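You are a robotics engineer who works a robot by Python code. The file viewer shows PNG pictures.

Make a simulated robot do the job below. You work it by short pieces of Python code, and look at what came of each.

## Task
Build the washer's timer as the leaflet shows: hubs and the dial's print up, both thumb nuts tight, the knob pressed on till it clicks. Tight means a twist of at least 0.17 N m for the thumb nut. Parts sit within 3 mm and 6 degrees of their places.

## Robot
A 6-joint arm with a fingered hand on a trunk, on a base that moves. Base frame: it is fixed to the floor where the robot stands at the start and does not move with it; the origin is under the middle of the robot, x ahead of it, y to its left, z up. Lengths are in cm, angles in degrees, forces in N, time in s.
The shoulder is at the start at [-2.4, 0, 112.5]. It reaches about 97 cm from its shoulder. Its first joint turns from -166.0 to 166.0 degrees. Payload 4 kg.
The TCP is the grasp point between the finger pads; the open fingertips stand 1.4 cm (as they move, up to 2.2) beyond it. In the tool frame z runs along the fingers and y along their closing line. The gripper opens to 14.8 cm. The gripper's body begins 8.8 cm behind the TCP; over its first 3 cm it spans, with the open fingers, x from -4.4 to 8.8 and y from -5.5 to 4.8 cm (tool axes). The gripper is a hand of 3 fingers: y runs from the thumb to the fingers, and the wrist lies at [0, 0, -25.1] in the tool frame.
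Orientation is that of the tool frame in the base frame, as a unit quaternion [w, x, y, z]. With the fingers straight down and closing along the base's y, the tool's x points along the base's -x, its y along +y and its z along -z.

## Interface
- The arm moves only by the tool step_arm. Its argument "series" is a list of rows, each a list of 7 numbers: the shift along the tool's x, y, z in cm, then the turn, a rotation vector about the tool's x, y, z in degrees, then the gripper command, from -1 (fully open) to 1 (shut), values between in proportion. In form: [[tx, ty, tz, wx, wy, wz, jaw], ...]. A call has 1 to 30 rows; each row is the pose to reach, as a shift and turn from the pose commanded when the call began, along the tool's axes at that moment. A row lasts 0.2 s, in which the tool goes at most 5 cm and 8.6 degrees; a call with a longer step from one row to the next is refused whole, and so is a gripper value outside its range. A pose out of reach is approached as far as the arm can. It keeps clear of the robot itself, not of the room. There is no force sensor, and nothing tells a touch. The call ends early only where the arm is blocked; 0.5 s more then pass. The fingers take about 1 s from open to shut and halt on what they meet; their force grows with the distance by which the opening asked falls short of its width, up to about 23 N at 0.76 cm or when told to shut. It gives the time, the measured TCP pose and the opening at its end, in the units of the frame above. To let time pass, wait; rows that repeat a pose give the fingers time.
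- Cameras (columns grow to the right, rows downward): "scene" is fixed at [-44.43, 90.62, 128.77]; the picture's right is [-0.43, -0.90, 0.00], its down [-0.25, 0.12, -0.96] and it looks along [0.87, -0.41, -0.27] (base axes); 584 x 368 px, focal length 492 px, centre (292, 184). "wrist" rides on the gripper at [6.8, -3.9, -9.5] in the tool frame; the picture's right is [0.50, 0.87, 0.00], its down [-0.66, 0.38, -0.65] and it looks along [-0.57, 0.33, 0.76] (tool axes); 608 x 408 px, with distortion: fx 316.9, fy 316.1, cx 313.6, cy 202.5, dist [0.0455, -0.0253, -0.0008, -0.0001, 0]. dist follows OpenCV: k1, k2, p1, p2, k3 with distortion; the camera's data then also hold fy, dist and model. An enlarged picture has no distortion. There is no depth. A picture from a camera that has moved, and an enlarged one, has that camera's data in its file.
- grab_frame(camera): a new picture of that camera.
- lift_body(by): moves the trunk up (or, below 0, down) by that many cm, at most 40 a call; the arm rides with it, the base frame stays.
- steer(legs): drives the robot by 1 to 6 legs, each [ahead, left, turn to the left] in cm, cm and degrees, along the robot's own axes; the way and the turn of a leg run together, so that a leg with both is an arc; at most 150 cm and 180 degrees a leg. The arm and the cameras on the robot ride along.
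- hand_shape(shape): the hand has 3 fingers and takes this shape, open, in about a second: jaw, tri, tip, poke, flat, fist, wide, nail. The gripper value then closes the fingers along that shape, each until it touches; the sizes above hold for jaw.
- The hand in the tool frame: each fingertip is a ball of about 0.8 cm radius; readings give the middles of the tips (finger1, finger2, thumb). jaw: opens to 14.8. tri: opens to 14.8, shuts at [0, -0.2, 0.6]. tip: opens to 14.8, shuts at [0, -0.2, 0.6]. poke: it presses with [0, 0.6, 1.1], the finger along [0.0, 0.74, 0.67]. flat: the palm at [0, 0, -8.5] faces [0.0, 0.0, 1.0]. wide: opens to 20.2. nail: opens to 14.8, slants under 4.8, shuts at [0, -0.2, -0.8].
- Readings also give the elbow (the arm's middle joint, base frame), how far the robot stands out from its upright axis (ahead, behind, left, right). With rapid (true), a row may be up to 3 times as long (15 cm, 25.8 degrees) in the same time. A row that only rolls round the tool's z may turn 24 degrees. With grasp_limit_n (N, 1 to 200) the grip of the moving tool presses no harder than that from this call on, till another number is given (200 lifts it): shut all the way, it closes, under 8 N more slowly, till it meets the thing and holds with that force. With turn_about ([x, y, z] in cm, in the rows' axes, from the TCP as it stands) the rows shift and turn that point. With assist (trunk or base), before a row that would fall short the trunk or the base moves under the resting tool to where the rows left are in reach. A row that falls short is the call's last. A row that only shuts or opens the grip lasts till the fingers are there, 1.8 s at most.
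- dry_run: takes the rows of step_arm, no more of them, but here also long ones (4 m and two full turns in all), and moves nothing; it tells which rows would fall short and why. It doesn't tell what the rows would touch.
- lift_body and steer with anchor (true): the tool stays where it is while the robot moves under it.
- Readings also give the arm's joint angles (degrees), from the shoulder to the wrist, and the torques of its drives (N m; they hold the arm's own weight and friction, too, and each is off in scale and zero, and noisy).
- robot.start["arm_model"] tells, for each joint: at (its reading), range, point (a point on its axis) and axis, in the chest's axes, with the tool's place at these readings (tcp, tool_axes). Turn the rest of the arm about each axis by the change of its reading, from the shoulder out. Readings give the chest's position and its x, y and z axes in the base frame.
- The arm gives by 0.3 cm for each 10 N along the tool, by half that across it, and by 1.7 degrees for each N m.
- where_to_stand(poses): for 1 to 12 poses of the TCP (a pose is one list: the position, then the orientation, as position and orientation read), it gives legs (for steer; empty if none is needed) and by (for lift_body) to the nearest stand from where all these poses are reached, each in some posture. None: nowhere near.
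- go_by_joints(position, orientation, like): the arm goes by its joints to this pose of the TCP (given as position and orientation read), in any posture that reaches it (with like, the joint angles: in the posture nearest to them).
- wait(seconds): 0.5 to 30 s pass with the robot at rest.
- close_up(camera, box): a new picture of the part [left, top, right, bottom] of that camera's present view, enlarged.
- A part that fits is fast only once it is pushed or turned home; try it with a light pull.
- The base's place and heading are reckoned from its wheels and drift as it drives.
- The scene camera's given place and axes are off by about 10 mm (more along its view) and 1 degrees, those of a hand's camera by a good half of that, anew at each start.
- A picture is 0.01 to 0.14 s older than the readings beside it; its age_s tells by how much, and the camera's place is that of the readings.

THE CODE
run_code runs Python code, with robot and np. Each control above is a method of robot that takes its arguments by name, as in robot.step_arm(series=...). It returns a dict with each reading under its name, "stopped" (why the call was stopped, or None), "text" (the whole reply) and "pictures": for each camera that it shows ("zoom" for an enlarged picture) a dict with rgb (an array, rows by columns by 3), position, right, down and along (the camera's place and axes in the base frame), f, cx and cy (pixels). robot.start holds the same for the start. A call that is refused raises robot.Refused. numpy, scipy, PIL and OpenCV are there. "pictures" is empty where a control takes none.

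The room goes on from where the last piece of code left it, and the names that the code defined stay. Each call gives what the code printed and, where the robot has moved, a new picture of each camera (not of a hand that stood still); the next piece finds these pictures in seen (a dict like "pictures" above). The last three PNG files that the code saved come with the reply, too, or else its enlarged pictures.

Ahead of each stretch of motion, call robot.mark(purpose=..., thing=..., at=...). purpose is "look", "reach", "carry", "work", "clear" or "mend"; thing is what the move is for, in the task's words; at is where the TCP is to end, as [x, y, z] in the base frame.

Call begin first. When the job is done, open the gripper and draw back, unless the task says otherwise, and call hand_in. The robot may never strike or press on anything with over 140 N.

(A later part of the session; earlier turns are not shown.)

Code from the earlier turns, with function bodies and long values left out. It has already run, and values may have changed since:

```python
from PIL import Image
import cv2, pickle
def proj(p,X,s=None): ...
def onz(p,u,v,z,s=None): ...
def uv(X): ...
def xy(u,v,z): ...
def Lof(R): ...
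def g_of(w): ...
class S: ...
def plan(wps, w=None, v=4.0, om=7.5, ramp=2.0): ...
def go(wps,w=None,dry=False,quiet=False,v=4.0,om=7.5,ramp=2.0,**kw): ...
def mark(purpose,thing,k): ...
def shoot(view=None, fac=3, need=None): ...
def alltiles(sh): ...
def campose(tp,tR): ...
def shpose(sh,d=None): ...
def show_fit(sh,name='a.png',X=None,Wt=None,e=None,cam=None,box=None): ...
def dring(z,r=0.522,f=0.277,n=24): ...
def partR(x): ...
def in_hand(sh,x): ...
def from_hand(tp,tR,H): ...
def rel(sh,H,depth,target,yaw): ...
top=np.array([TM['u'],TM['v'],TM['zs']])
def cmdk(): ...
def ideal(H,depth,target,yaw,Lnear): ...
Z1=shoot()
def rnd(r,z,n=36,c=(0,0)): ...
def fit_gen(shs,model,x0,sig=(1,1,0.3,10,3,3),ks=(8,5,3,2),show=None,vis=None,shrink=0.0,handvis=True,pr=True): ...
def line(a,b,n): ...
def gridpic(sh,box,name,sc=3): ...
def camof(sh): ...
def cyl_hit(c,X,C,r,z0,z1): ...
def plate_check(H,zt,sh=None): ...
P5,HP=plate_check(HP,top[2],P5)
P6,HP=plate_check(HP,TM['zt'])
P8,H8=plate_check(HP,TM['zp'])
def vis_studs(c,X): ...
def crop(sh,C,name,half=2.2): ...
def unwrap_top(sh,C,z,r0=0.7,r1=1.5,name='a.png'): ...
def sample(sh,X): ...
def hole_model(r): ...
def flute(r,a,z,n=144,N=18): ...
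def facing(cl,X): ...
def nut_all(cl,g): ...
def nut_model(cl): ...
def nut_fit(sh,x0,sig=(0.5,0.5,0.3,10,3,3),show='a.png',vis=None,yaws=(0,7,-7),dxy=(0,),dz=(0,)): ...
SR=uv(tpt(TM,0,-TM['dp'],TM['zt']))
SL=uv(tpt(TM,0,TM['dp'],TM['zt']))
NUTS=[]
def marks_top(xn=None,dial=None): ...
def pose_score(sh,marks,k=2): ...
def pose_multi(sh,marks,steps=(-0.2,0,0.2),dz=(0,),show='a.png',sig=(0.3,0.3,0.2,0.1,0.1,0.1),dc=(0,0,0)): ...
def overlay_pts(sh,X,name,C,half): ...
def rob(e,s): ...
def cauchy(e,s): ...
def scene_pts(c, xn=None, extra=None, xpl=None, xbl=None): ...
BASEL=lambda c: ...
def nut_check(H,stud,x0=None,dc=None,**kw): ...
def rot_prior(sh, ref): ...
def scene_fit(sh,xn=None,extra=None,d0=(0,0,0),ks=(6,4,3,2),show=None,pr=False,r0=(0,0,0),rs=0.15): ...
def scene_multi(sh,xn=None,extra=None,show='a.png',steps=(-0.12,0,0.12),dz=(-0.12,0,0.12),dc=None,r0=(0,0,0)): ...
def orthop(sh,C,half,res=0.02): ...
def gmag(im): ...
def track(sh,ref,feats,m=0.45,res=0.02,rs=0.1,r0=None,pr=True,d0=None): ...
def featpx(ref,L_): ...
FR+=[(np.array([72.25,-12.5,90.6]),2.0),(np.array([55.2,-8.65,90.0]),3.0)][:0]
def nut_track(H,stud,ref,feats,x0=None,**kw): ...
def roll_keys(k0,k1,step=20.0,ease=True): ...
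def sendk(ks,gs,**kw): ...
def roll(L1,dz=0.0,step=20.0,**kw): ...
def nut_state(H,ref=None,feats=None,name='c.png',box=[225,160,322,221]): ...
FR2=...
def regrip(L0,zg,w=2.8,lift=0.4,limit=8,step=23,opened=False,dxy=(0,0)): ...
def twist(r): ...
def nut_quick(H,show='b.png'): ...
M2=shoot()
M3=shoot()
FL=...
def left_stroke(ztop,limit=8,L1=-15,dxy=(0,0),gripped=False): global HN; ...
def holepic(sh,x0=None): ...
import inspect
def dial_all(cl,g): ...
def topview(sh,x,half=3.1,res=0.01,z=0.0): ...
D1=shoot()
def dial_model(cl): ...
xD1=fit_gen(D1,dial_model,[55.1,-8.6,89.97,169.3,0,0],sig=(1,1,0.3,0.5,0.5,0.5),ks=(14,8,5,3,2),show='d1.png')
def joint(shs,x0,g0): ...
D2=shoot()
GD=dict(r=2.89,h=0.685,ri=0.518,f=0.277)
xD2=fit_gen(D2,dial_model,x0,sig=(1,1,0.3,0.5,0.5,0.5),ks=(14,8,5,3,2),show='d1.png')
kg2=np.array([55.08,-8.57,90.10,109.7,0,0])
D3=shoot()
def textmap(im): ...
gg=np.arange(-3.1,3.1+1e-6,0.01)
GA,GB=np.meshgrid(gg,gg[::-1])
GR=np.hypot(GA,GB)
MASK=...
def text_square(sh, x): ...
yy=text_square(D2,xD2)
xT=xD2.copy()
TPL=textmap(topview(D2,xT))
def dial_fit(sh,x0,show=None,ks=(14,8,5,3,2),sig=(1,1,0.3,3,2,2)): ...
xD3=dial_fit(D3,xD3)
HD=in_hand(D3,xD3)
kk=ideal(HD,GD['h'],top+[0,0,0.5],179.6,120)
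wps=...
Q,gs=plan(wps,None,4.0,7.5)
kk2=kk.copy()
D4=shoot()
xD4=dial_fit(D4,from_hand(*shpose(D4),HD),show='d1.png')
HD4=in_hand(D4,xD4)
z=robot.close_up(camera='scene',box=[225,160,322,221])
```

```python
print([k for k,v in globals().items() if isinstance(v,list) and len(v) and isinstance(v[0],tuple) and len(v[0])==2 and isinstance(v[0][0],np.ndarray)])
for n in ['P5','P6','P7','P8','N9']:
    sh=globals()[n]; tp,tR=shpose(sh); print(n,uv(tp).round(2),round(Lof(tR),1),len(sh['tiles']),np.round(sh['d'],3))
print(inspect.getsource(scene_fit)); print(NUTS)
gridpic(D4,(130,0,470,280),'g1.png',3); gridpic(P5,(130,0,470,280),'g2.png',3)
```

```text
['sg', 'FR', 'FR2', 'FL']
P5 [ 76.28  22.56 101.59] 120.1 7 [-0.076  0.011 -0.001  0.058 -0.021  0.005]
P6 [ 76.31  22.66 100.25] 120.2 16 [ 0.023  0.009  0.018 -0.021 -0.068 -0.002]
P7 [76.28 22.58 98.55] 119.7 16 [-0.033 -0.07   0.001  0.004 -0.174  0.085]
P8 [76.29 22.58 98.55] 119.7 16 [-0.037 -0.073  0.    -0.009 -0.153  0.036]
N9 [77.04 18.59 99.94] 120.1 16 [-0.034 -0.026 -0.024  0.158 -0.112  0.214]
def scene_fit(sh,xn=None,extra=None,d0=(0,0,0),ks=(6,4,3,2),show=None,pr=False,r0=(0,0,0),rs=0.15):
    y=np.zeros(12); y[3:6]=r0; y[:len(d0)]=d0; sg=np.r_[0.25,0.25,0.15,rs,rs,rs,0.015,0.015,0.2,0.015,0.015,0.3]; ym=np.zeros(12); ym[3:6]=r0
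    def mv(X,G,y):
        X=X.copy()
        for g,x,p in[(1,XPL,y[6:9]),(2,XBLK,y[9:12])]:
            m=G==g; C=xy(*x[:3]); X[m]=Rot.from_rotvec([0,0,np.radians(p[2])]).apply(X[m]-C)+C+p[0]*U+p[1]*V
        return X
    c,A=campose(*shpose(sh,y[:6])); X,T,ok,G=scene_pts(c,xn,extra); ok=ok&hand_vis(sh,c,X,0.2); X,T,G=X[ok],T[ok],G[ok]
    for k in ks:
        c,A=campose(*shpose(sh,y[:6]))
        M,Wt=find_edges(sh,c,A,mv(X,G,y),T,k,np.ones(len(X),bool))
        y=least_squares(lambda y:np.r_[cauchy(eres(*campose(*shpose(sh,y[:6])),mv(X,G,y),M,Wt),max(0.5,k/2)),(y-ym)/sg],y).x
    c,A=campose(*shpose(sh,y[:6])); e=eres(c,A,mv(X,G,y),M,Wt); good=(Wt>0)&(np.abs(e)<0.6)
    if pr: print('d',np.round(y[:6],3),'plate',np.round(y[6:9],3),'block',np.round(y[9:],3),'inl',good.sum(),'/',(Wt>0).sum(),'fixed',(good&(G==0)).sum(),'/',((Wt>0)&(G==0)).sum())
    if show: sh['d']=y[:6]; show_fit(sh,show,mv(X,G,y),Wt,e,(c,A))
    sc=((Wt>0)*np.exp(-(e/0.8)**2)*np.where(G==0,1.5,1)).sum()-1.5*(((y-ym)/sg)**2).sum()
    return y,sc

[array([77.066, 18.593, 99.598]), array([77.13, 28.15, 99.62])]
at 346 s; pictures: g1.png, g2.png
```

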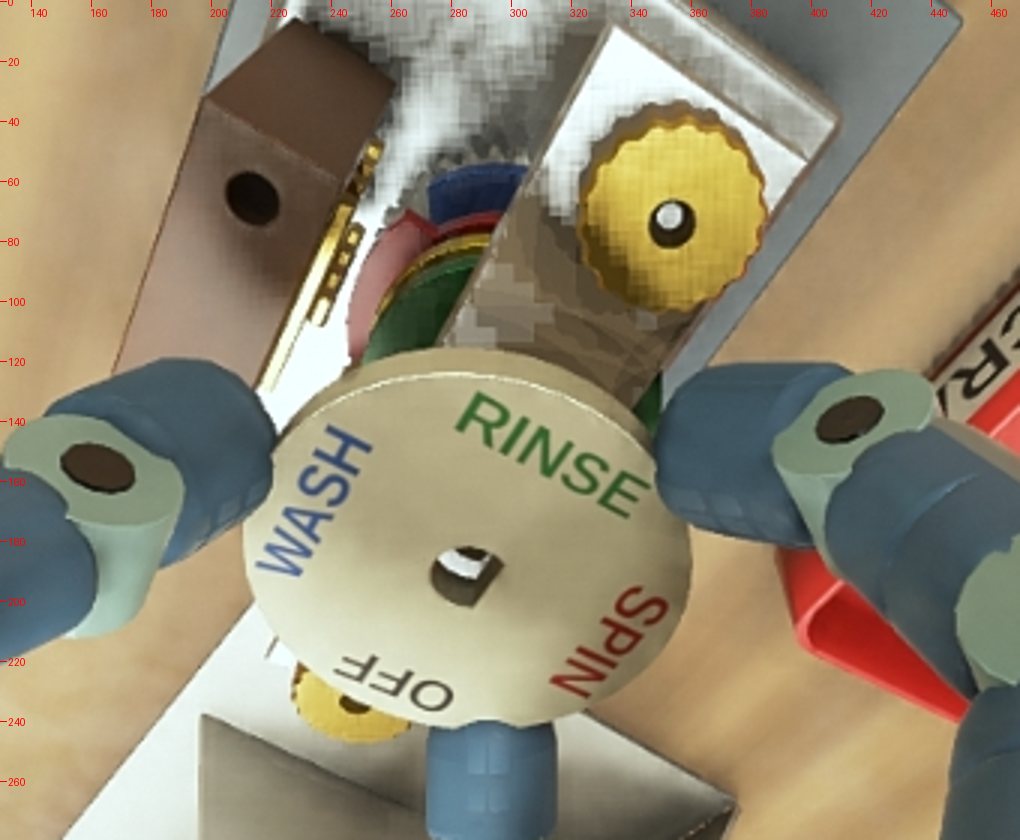

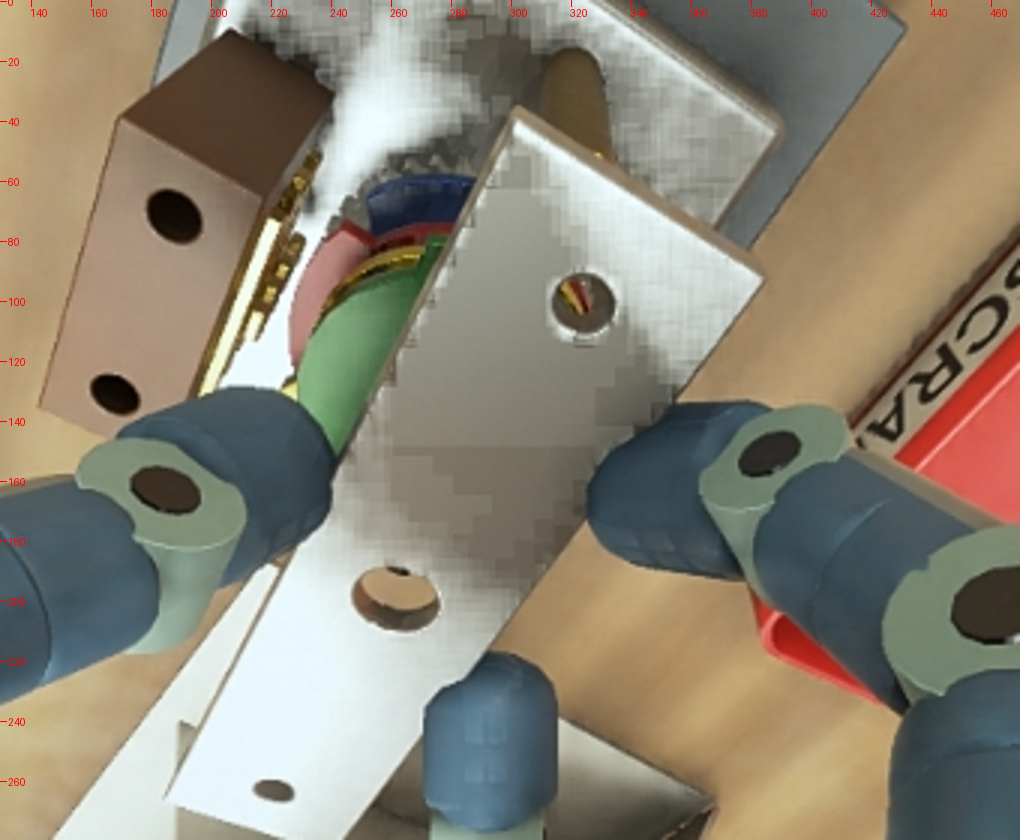

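```python
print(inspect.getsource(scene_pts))
ex=[(NUTS[0],1.2,1.3),(NUTS[1],1.2,1.3),(xD4[:3],2.95,0.72)]
y=scene_multi(D4,None,ex,show='a.png')
xD4=dial_fit(D4,from_hand(*shpose(D4),HD4)); HD4=in_hand(D4,xD4); rel(D4,HD4,GD['h'],top,179.6)
print(FR,FR2,FL)
```

```text
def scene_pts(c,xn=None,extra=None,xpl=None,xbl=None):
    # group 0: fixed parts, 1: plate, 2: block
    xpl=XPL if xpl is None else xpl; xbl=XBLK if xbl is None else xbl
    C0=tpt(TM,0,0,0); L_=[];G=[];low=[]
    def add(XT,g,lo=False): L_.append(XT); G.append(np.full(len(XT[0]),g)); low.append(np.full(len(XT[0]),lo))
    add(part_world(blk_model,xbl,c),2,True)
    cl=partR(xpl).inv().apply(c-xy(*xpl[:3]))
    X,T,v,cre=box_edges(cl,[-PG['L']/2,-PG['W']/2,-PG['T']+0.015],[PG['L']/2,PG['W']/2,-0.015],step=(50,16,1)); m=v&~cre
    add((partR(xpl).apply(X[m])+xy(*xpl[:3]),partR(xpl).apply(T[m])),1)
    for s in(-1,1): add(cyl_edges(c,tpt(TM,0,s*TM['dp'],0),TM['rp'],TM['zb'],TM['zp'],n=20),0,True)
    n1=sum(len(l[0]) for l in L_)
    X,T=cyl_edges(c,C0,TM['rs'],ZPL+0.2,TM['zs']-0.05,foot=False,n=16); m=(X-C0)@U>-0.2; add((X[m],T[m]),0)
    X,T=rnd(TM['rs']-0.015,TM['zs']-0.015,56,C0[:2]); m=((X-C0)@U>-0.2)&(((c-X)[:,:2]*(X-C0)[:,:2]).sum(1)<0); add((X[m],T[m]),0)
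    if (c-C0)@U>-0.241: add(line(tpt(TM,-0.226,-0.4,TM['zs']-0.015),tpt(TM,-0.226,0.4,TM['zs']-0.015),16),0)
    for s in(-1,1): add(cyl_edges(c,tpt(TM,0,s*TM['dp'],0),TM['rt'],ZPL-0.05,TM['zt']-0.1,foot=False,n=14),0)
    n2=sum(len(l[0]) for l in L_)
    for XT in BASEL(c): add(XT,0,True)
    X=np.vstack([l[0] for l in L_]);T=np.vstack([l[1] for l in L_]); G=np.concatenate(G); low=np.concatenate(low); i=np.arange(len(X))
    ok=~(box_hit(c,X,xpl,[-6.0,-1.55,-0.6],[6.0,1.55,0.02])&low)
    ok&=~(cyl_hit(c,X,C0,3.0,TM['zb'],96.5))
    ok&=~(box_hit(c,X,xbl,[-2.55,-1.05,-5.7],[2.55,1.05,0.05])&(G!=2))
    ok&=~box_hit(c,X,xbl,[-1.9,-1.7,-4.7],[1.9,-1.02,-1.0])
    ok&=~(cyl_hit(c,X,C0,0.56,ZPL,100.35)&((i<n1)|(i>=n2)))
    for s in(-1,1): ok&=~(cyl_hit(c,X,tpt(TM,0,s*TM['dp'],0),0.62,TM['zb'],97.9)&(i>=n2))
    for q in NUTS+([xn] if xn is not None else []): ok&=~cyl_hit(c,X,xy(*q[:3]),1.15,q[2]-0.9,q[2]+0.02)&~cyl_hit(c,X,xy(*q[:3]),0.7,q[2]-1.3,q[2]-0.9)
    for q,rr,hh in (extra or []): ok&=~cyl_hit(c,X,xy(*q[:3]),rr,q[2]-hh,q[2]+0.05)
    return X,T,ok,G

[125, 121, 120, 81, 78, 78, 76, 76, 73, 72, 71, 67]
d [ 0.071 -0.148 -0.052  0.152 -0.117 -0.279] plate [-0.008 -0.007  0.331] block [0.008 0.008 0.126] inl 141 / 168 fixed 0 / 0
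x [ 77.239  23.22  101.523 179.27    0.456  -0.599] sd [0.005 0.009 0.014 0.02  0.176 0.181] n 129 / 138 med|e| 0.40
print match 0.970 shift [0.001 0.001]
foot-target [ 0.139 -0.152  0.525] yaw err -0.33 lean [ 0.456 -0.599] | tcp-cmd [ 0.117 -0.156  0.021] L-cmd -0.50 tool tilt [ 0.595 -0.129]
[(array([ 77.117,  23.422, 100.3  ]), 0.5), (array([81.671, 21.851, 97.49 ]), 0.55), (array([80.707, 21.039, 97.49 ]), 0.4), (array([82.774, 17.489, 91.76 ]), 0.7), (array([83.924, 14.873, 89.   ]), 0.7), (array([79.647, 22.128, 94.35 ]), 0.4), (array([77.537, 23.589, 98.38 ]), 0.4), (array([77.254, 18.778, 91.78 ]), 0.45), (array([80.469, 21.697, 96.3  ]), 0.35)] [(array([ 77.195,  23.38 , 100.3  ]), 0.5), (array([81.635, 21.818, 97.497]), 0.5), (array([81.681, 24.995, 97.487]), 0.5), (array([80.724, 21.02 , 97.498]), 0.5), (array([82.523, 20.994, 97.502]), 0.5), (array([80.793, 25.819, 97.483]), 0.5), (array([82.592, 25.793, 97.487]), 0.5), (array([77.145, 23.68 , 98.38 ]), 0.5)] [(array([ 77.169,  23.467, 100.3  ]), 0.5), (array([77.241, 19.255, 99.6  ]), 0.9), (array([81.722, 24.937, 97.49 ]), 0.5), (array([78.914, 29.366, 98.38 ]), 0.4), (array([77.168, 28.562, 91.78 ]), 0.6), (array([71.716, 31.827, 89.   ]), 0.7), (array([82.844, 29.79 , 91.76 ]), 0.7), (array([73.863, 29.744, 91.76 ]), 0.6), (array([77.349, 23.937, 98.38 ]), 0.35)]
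at 346 s; pictures: a.png
```

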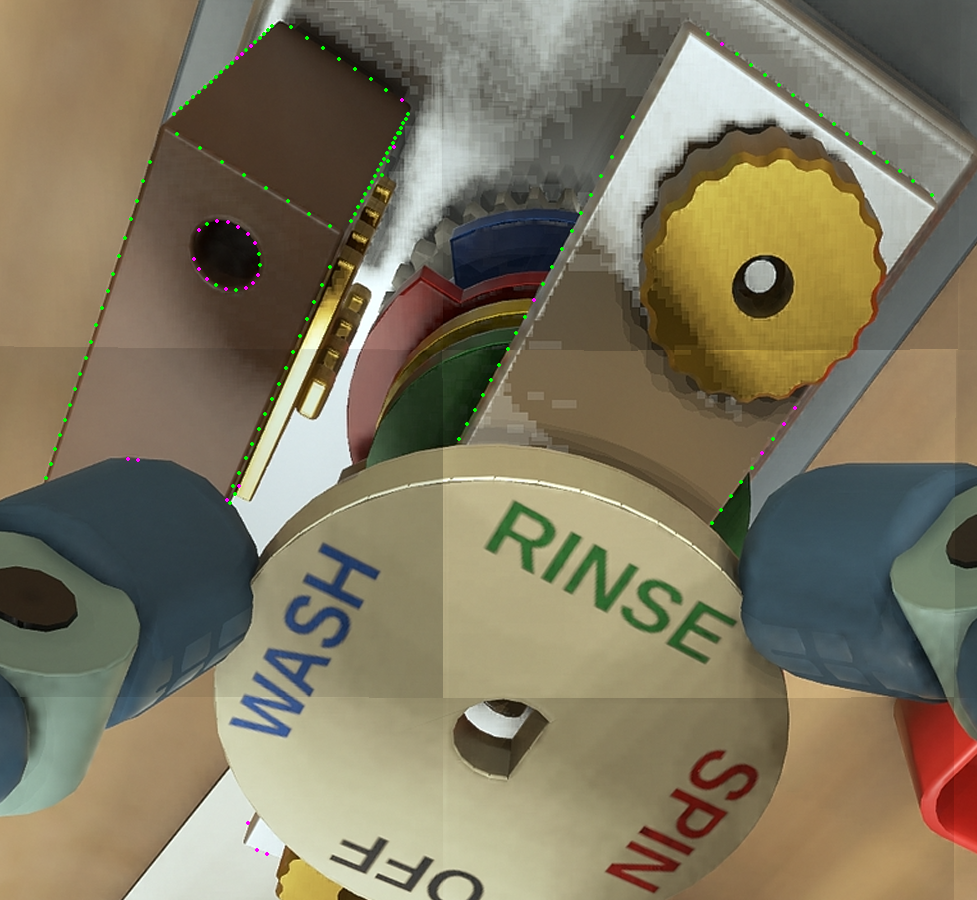

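```python
dfit=D4['d'].copy()
for ref in [P8,P6]:
    cam=camof(ref)
    F=[(np.array([81.66,21.83,97.49]),0.55),(np.array([80.72,21.02,97.49]),0.45),(np.array([82.55,21.0,97.49]),0.45)]
    F+=[(uv(onz(camof(D4),408,41,91.76)),0.7),(uv(onz(camof(D4),448,6,89.0)),0.7),(uv(onz(camof(D4),272,72,93.0)),0.5),(uv(onz(camof(D4),228,8,91.8)),0.6)]
    if ref is P8: F+=[(uv(onz(camof(D4),333,9,98.38)),0.45),(uv(onz(camof(D4),398,53,98.38)),0.45)]
    for d0 in [dfit,np.zeros(6)]:
        track(D4,ref,F,d0=d0,rs=0.15)
    x=from_hand(*shpose(D4),HD4); rel(D4,HD4,GD['h'],top,179.6)
dtr=D4['d'].copy()
for d in [dfit,dtr]:
    D4['d']=d
    for q in NUTS:
        fit_gen(D4,lambda cl:rnd(0.275,0,36),np.r_[q,0,0,0],sig=(1,1,0.001,0.01,0.01,0.01),ks=(10,6,3,2),vis=lambda c,X:~cyl_hit(c,X,xy(*xD4[:3]),2.97,xD4[2]-0.7,xD4[2]+0.02))
print(SR,SL)
```

```text
d [ 0.057 -0.149 -0.063  0.099 -0.037 -0.329] sd [0.008 0.01  0.017] res [0.3  1.24 0.19 0.16 1.84 1.33 0.06] ncc [0.91 0.67 0.84 0.74 0.52 0.58 0.6 ]
d [ 0.056 -0.149 -0.067  0.108 -0.021 -0.324] sd [0.008 0.01  0.017] res [0.35 1.16 0.2  0.17 1.83 1.47 0.07] ncc [0.91 0.68 0.85 0.74 0.52 0.58 0.6 ]
foot-target [ 0.123 -0.148  0.51 ] yaw err -0.37 lean [ 0.561 -0.593] | tcp-cmd [ 0.103 -0.151  0.006] L-cmd -0.54 tool tilt [ 0.489 -0.136]
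d [ 0.058 -0.15  -0.059  0.126 -0.073 -0.345] sd [0.009 0.02  0.028] res [0.1  0.33 0.07 0.1  0.83 0.77] ncc [0.93 0.63 0.84 0.83 0.66 0.49]
d [ 0.059 -0.149 -0.06   0.118 -0.069 -0.351] sd [0.009 0.02  0.028] res [0.09 0.32 0.08 0.1  0.89 0.74] ncc [0.92 0.64 0.84 0.82 0.67 0.49]
foot-target [ 0.126 -0.149  0.517] yaw err -0.40 lean [ 0.512 -0.585] | tcp-cmd [ 0.105 -0.152  0.013] L-cmd -0.57 tool tilt [ 0.537 -0.145]
x [77.063 18.635 99.598 -0.     0.    -0.   ] sd [0.008 0.009 0.001 0.01  0.01  0.01 ] n 36 / 36 med|e| 0.80
x [77.077 28.184 99.62  -0.     0.     0.   ] sd [0.008 0.008 0.001 0.01  0.01  0.01 ] n 18 / 36 med|e| 0.13
x [77.045 18.637 99.598  0.     0.    -0.   ] sd [0.008 0.009 0.001 0.01  0.01  0.01 ] n 36 / 36 med|e| 0.79
x [77.072 28.176 99.62   0.     0.     0.   ] sd [0.008 0.009 0.001 0.01  0.01  0.01 ] n 17 / 36 med|e| 0.14
[77.062 18.62  99.358] [77.128 28.14  99.358]
at 346 s; pictures: none, as the robot has not moved
```

```python
D4['d']=0.5*(dfit+dtr)
k=cmdk()+np.array([-0.135,0.155,-0.39,0.35,0,0])
r=go([k],None,v=0.3,ramp=1)
FD=[(np.array([81.66,21.83,97.49]),0.55),(np.array([80.72,21.02,97.49]),0.45),(np.array([82.55,21.0,97.49]),0.45),(np.array([77.06,18.62,99.6]),0.5)]+[(uv(onz(camof(D4),*p)),h) for p,h in [((408,41,91.76),0.7),((448,6,89.0),0.7),((333,9,98.38),0.45),((398,53,98.38),0.45),((248,235,99.62),0.5),((272,72,93.0),0.5)]]
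def dcheck(H,show=None,ref=None):
    sh=shoot(); alltiles(sh); track(sh,ref or D4,FD,d0=np.r_[(S.p-shpose(sh,np.zeros(6))[0])*0.5,D4['d'][3:]],rs=0.15)
    x=dial_fit(sh,from_hand(*shpose(sh),H),show=show); H2=in_hand(sh,x); print('in hand',H2[0].round(3)); rel(sh,H2,GD['h'],top,179.6); return sh,x,H2
D5,xD5,HD5=dcheck(HD4); crop(D5,xD5[:3],'d1.png',0.9)
```

```text
t 346.7 uvz [ 76.869  23.443 101.29 ] L 121.44 tilt [ 0.32  -0.055] err [ 0.038 -0.118 -0.011] w 5.58 stop None
  tips [[3.12, 1.68, 0.53], [-3.01, 1.56, 0.49], [-0.03, -3.59, 0.61]] j [124.8, 29.5, 0.0, 103.0, 7.7, 52.5, -41.4] tq [2.11, -18.31, -0.85, -5.34, 0.11, 0.04, -0.12] trunk [-27.5, 4.2]
d [-0.001  0.015  0.028  0.144 -0.01  -0.309] sd [0.006 0.006 0.014] res [0.1  0.3  0.02 0.08 0.08 0.14 0.23] ncc [0.96 0.9  0.91 0.98 0.82 0.89 0.86]
x [ 77.069  23.433 101.08  179.675   0.45   -0.599] sd [0.005 0.009 0.015 0.02  0.175 0.188] n 129 / 138 med|e| 0.39
print match 0.972 shift [0.001 0.001]
in hand [ 0.032 -0.155  0.189]
foot-target [-0.031  0.06   0.082] yaw err 0.08 lean [ 0.45  -0.599] | tcp-cmd [ 0.081 -0.099 -0.032] L-cmd -0.42 tool tilt [ 0.536 -0.091]
at 347 s; pictures: scene, wrist, d1.png
```

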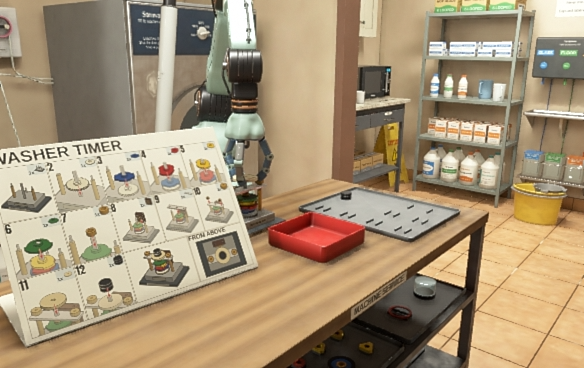

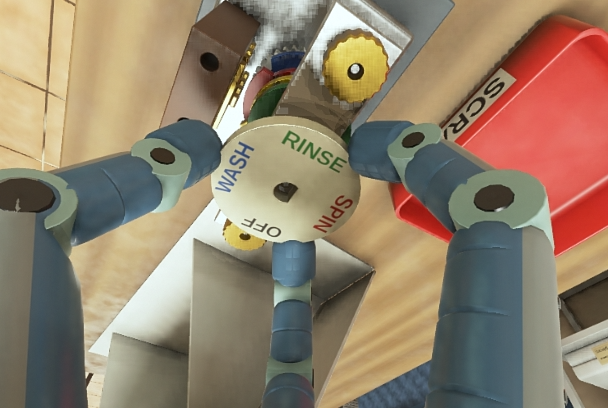

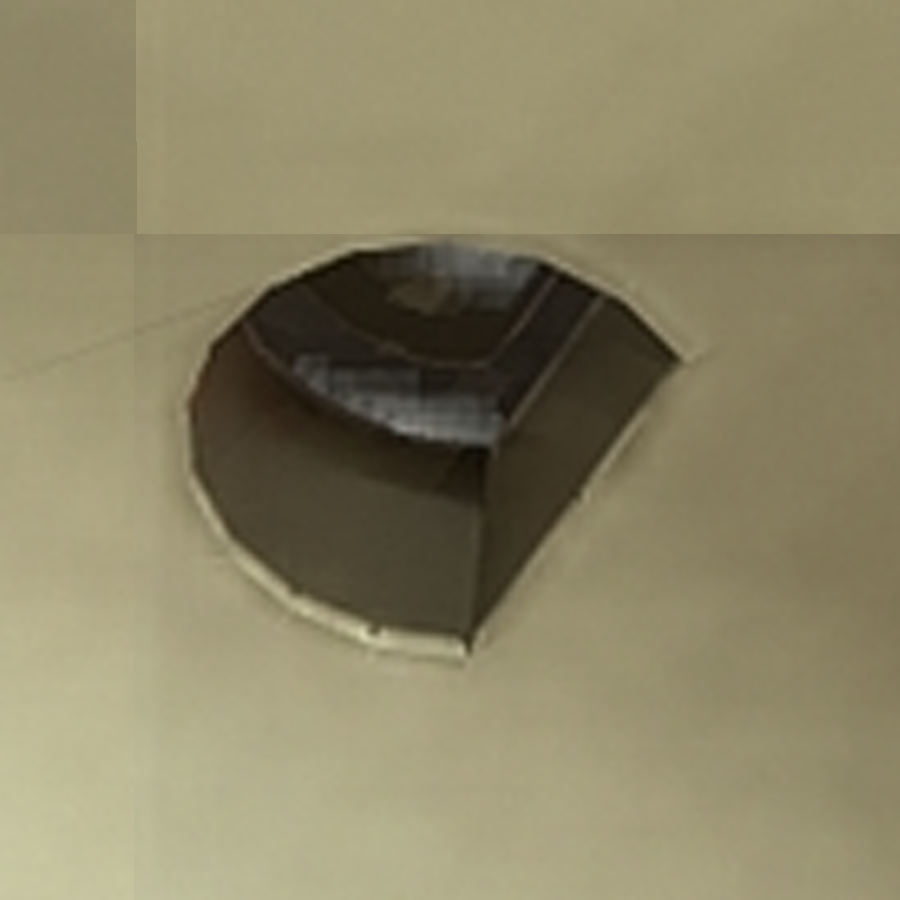

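```python
xs_=np.r_[top,179.6,0,0]
X=np.vstack([partR(xs_).apply(dring(-0.01,0.485,0.241,40)[0])+xy(*top), partR(xD5).apply(dring(-GD['h'],GD['ri'],GD['f'],24)[0])+xy(*xD5[:3])])
cam=camof(D5); q=proj(cam,xy(*xD5[:3])[None])[0]; s=316*0.9/np.linalg.norm(xy(*xD5[:3])-cam['position'])
show_fit(D5,'d1.png',X,np.ones(len(X)),np.r_[np.zeros(len(X)-36),np.ones(36)],campose(*shpose(D5)),[q[0]-s,q[1]-s,q[0]+s,q[1]+s])
im=np.array(Image.open('d1.png')).astype(float); Image.fromarray((255*(im/255)**0.6).astype(np.uint8)).save('d1.png')
```

```text
at 347 s; pictures: d1.png
```

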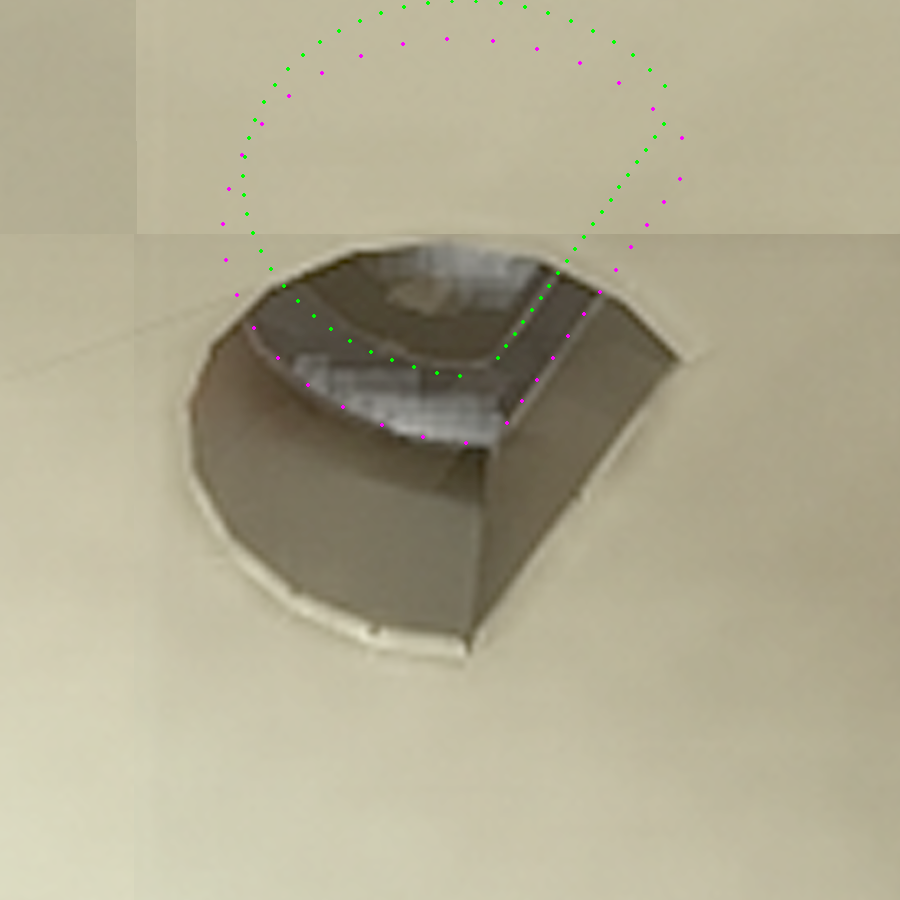

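```python
k0=cmdk(); s_=np.array([0.027,-0.048,0,0,0,0]); dz=np.array([0,0,-1.0,0,0,0])
ks=[k0+s_+0.02*dz,k0+s_+0.08*dz,k0+s_+0.2*dz,k0+s_+0.35*dz,k0+s_+0.5*dz]
r=sendk(ks,[S.g]*5)
D6,xD6,HD6=dcheck(HD5); crop(D6,xD6[:3],'d1.png',0.9)
```

```text
t 348.2 uvz [ 76.931  23.355 100.81 ] L 121.44 tilt [ 0.32  -0.055] err [ 0.074 -0.158  0.009] w 5.58 stop None
  tips [[2.92, 1.71, 0.4], [-3.01, 1.56, 0.49], [-0.03, -3.59, 0.61]] j [124.7, 29.9, 0.0, 103.2, 7.7, 51.9, -41.4] tq [2.0, -18.64, -0.85, -5.18, 0.08, 0.19, -0.05] trunk [-27.5, 4.2]
d [ 0.059 -0.1   -0.065  0.181 -0.091 -0.239] sd [0.005 0.005 0.01 ] res [0.12 0.55 0.1  0.13 0.05 0.13 0.07 0.07] ncc [0.96 0.88 0.87 0.98 0.81 0.74 0.51 0.9 ]
x [ 77.059  23.457 100.614 179.102   0.5    -0.668] sd [0.005 0.01  0.015 0.02  0.177 0.184] n 124 / 138 med|e| 0.40
print match 0.971 shift [0.002 0.002]
in hand [ 0.024 -0.164  0.188]
foot-target [-0.042  0.085 -0.384] yaw err -0.49 lean [ 0.5   -0.668] | tcp-cmd [ 0.035 -0.035 -0.   ] L-cmd -0.42 tool tilt [ 0.558 -0.091]
at 348 s; pictures: scene, wrist, d1.png
```

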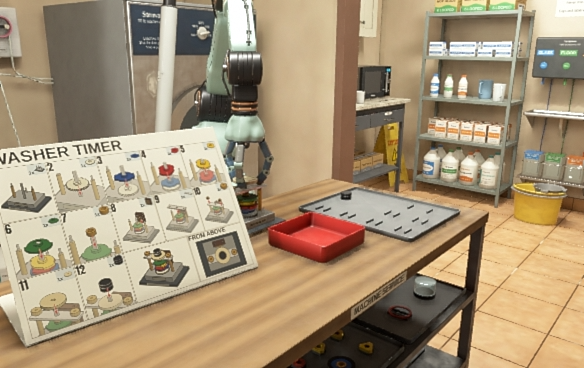

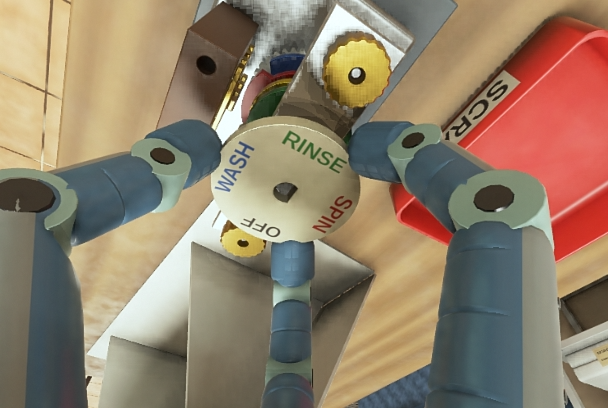

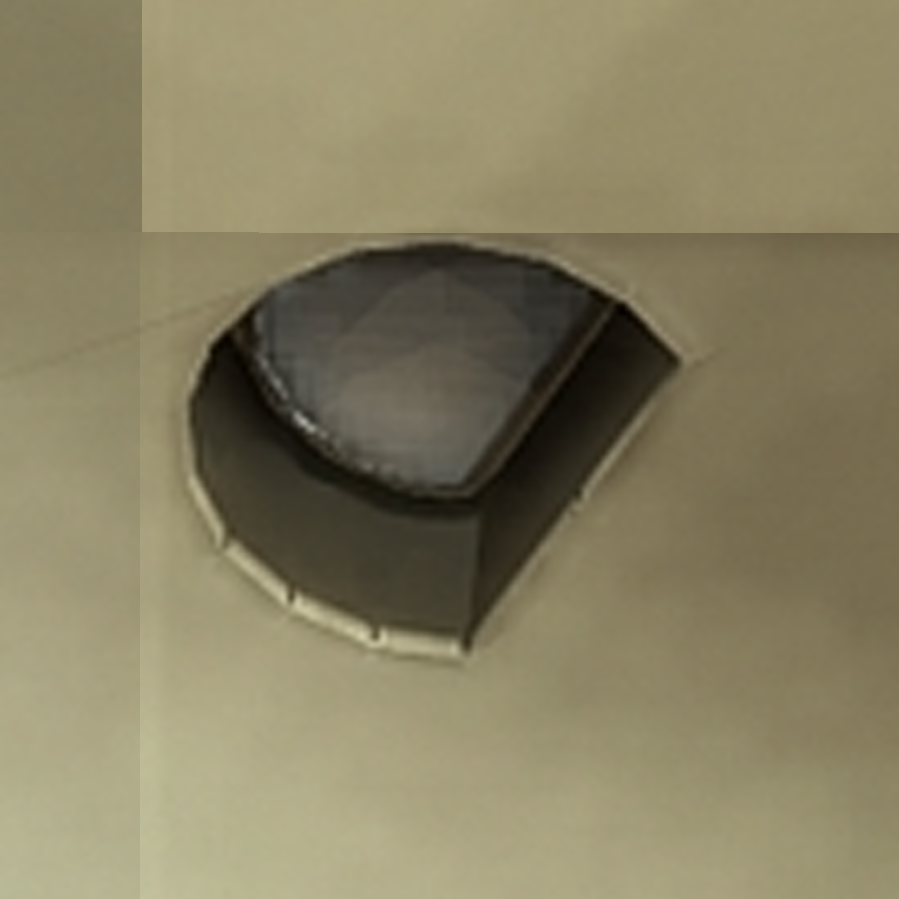

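```python
k=cmdk()+np.array([0.02,-0.04,-1.08,-0.4,0,0])
r=go([k],None,v=0.3,ramp=1)
D7,xD7,HD7=dcheck(HD6,show='d1.png')
z=robot.close_up(camera='scene',box=[225,165,290,206]); Image.fromarray(z['pictures']['zoom']['rgb']).resize((1168,736),Image.BICUBIC).save('sc.png')
```

```text
t 349.4 uvz [76.976 23.584 99.72 ] L 120.94 tilt [ 0.545 -0.178] err [ 0.098  0.111 -0.001] w 5.56 stop None
  tips [[2.92, 1.71, 0.4], [-3.01, 1.56, 0.49], [-0.03, -3.59, 0.61]] j [124.6, 30.8, 0.0, 104.0, 7.9, 50.4, -41.1] tq [2.38, -19.1, -0.73, -5.28, 0.06, 0.21, -0.16] trunk [-27.5, 4.2]
d [-0.029 -0.206  0.03   0.096 -0.081 -0.359] sd [0.004 0.004 0.009] res [0.12 1.96 0.21 0.05 0.31 1.24 2.32 0.08 0.17 0.89] ncc [0.92 0.73 0.88 0.98 0.91 0.87 0.81 0.56 0.51 0.75]
x [ 77.081  23.431  99.543 178.283   0.38   -0.714] sd [0.005 0.009 0.014 0.02  0.18  0.183] n 106 / 137 med|e| 0.35
print match 0.968 shift [-0.001 -0.   ]
in hand [ 0.01  -0.128  0.181]
foot-target [-0.019  0.059 -1.455] yaw err -1.31 lean [ 0.38  -0.714] | tcp-cmd [ 0.074 -0.033  0.002] L-cmd -0.56 tool tilt [ 0.562 -0.078]
at 349 s; pictures: scene, wrist, d1.png, sc.png
```

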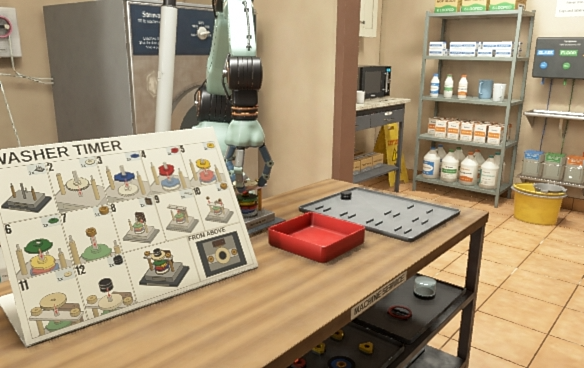

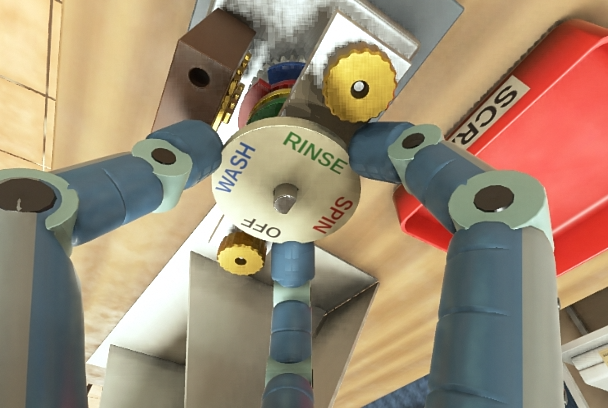

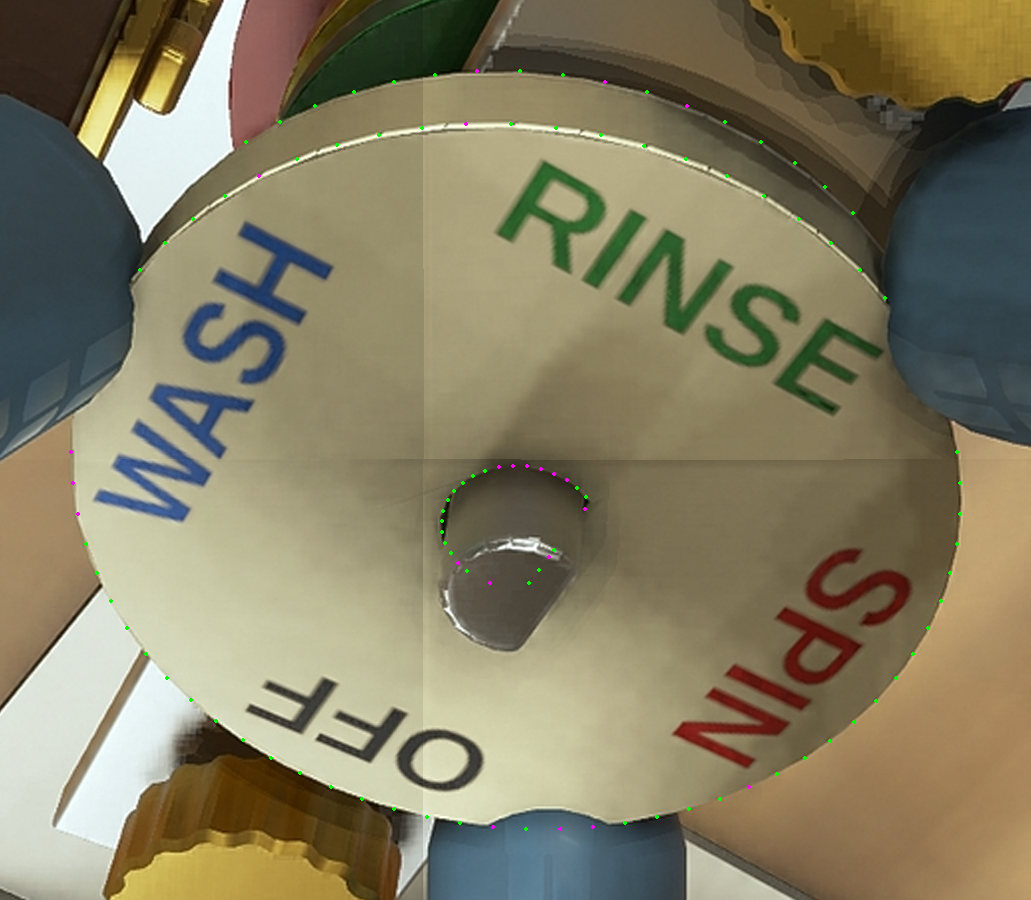

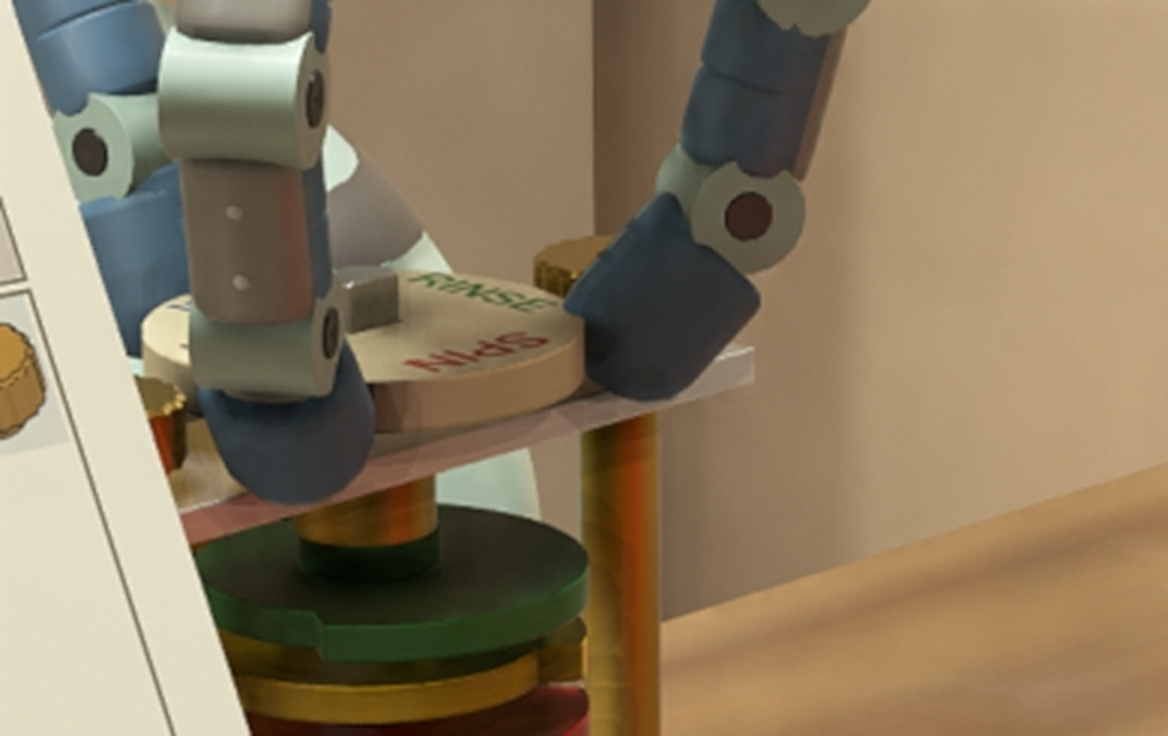

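```python
k=cmdk()+np.array([0,0,-0.12,0,0,0])
r=sendk([k,k,k,k,k],[S.g,g_of(5.6),g_of(6.0),g_of(6.6),g_of(6.6)])
D8=shoot(); alltiles(D8); track(D8,D7,FD,d0=np.r_[(S.p-shpose(D8,np.zeros(6))[0])*0.5,D7['d'][3:]],rs=0.15)
def dial_model2(cl):
    X,T,v=dial_all(cl,GD); v=v.copy(); v[144:]=False; return X[v],T[v]
_dm=dial_model; dial_model=dial_model2
xD8=dial_fit(D8,np.r_[top[:2],99.07,179,0,0],show='d1.png')
z=robot.close_up(camera='scene',box=[225,165,290,206]); Image.fromarray(z['pictures']['zoom']['rgb']).resize((1168,736),Image.BICUBIC).save('sc.png')
```

```text
t 350.9 uvz [76.967 23.448 99.66 ] L 120.94 tilt [ 0.545 -0.178] err [ 0.09  -0.025  0.059] w 6.61 stop None
  tips [[3.55, 1.95, 0.56], [-3.5, 1.98, 0.69], [0.01, -4.1, 0.62]] j [124.6, 30.8, 0.0, 104.0, 8.0, 50.2, -41.1] tq [1.9, -18.7, -0.5, -5.4, 0.12, 0.08, -0.07] trunk [-27.5, 4.2]
d [ 0.229 -0.149  0.036  0.117 -0.011 -0.463] sd [0.004 0.004 0.008] res [0.07 0.05 0.1  0.22 0.09 0.54 0.57 0.34 0.15 0.07] ncc [0.94 0.88 0.99 0.96 0.92 0.95 0.93 0.91 0.98 0.93]
x [ 77.063  23.447  98.987 180.247   0.239  -0.221] sd [0.005 0.009 0.015 0.02  0.193 0.209] n 90 / 90 med|e| 0.41
print match 0.977 shift [ 0.002 -0.003]
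at 351 s; pictures: scene, wrist, d1.png, sc.png
```

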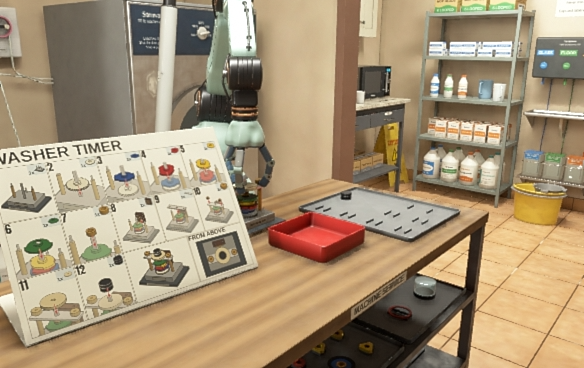

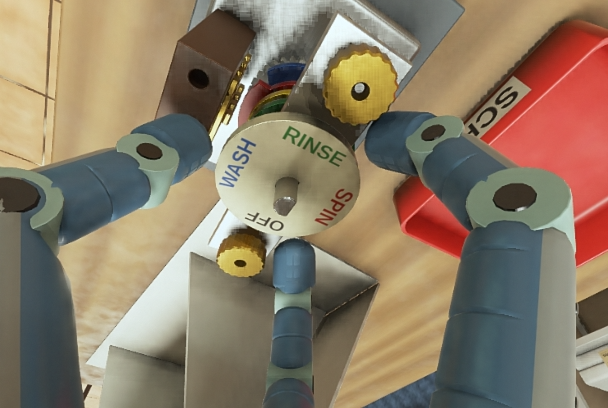

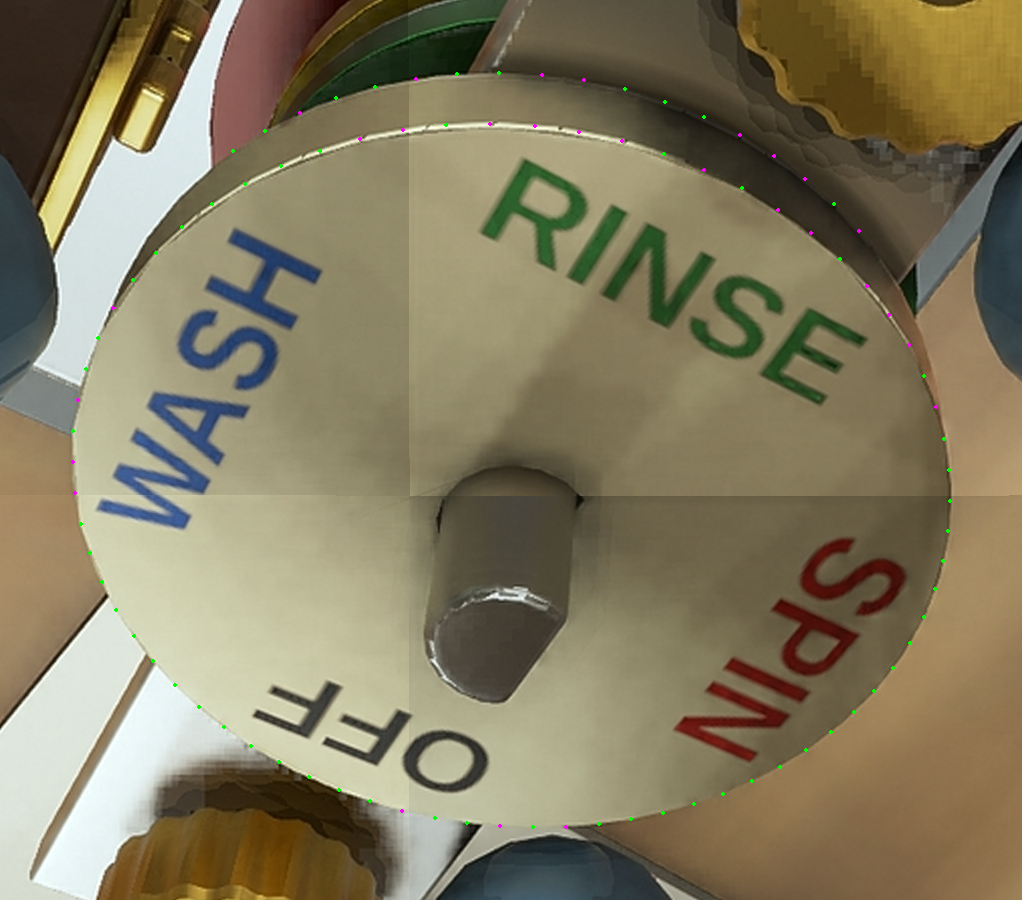

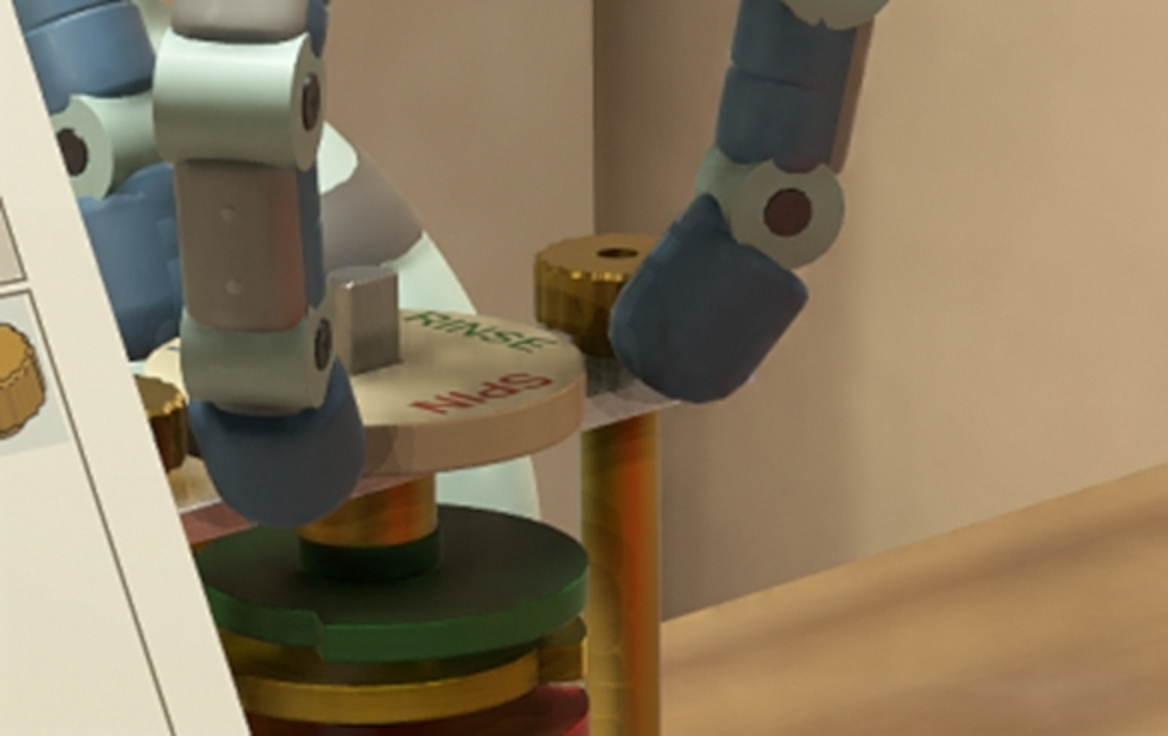

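```python
def shaft_model(cl):
    X1,T1=dring(-0.02,0.478,0.234,40)
    far=((cl[:2]-X1[:,:2])*np.c_[T1[:,1],-T1[:,0]]).sum(1)<0
    # side silhouettes
    a=np.arctan2(cl[1],cl[0]); Xs=[X1[far]];Ts=[T1[far]]
    for s in(-1,1):
        b=a+s*np.arccos(0.485/np.hypot(*cl[:2])); p=np.array([0.485*np.cos(b),0.485*np.sin(b)])
        if p[0]>0.241: p=np.array([0.241,np.sign(p[1])*0.421])
        X,T=line([*p,-1.1],[*p,-0.05],14); Xs.append(X);Ts.append(T)
    return np.vstack(Xs),np.vstack(Ts)
xS8=fit_gen(D8,shaft_model,np.r_[top,179.6,0,0],sig=(1,1,0.02,1,0.1,0.1),ks=(5,3,2),show='d1.png')
ims=[crop(sh,(72.25,-12.5,89.9),'t.png',3.2).resize((600,600)) for sh in (M2,M3,Z1)]
W=Image.new('RGB',(1800,600)); [W.paste(im,(600*i,0)) for i,im in enumerate(ims)]
W=np.array(W).astype(float); Image.fromarray((255*(W/255)**0.6).astype(np.uint8)).save('kn.png')
```

```text
x [ 77.088  23.376 100.307 179.978  -0.003   0.   ] sd [0.01  0.025 0.027 0.713 0.099 0.1  ] n 64 / 65 med|e| 0.14
at 351 s; pictures: d1.png, t.png, kn.png
```

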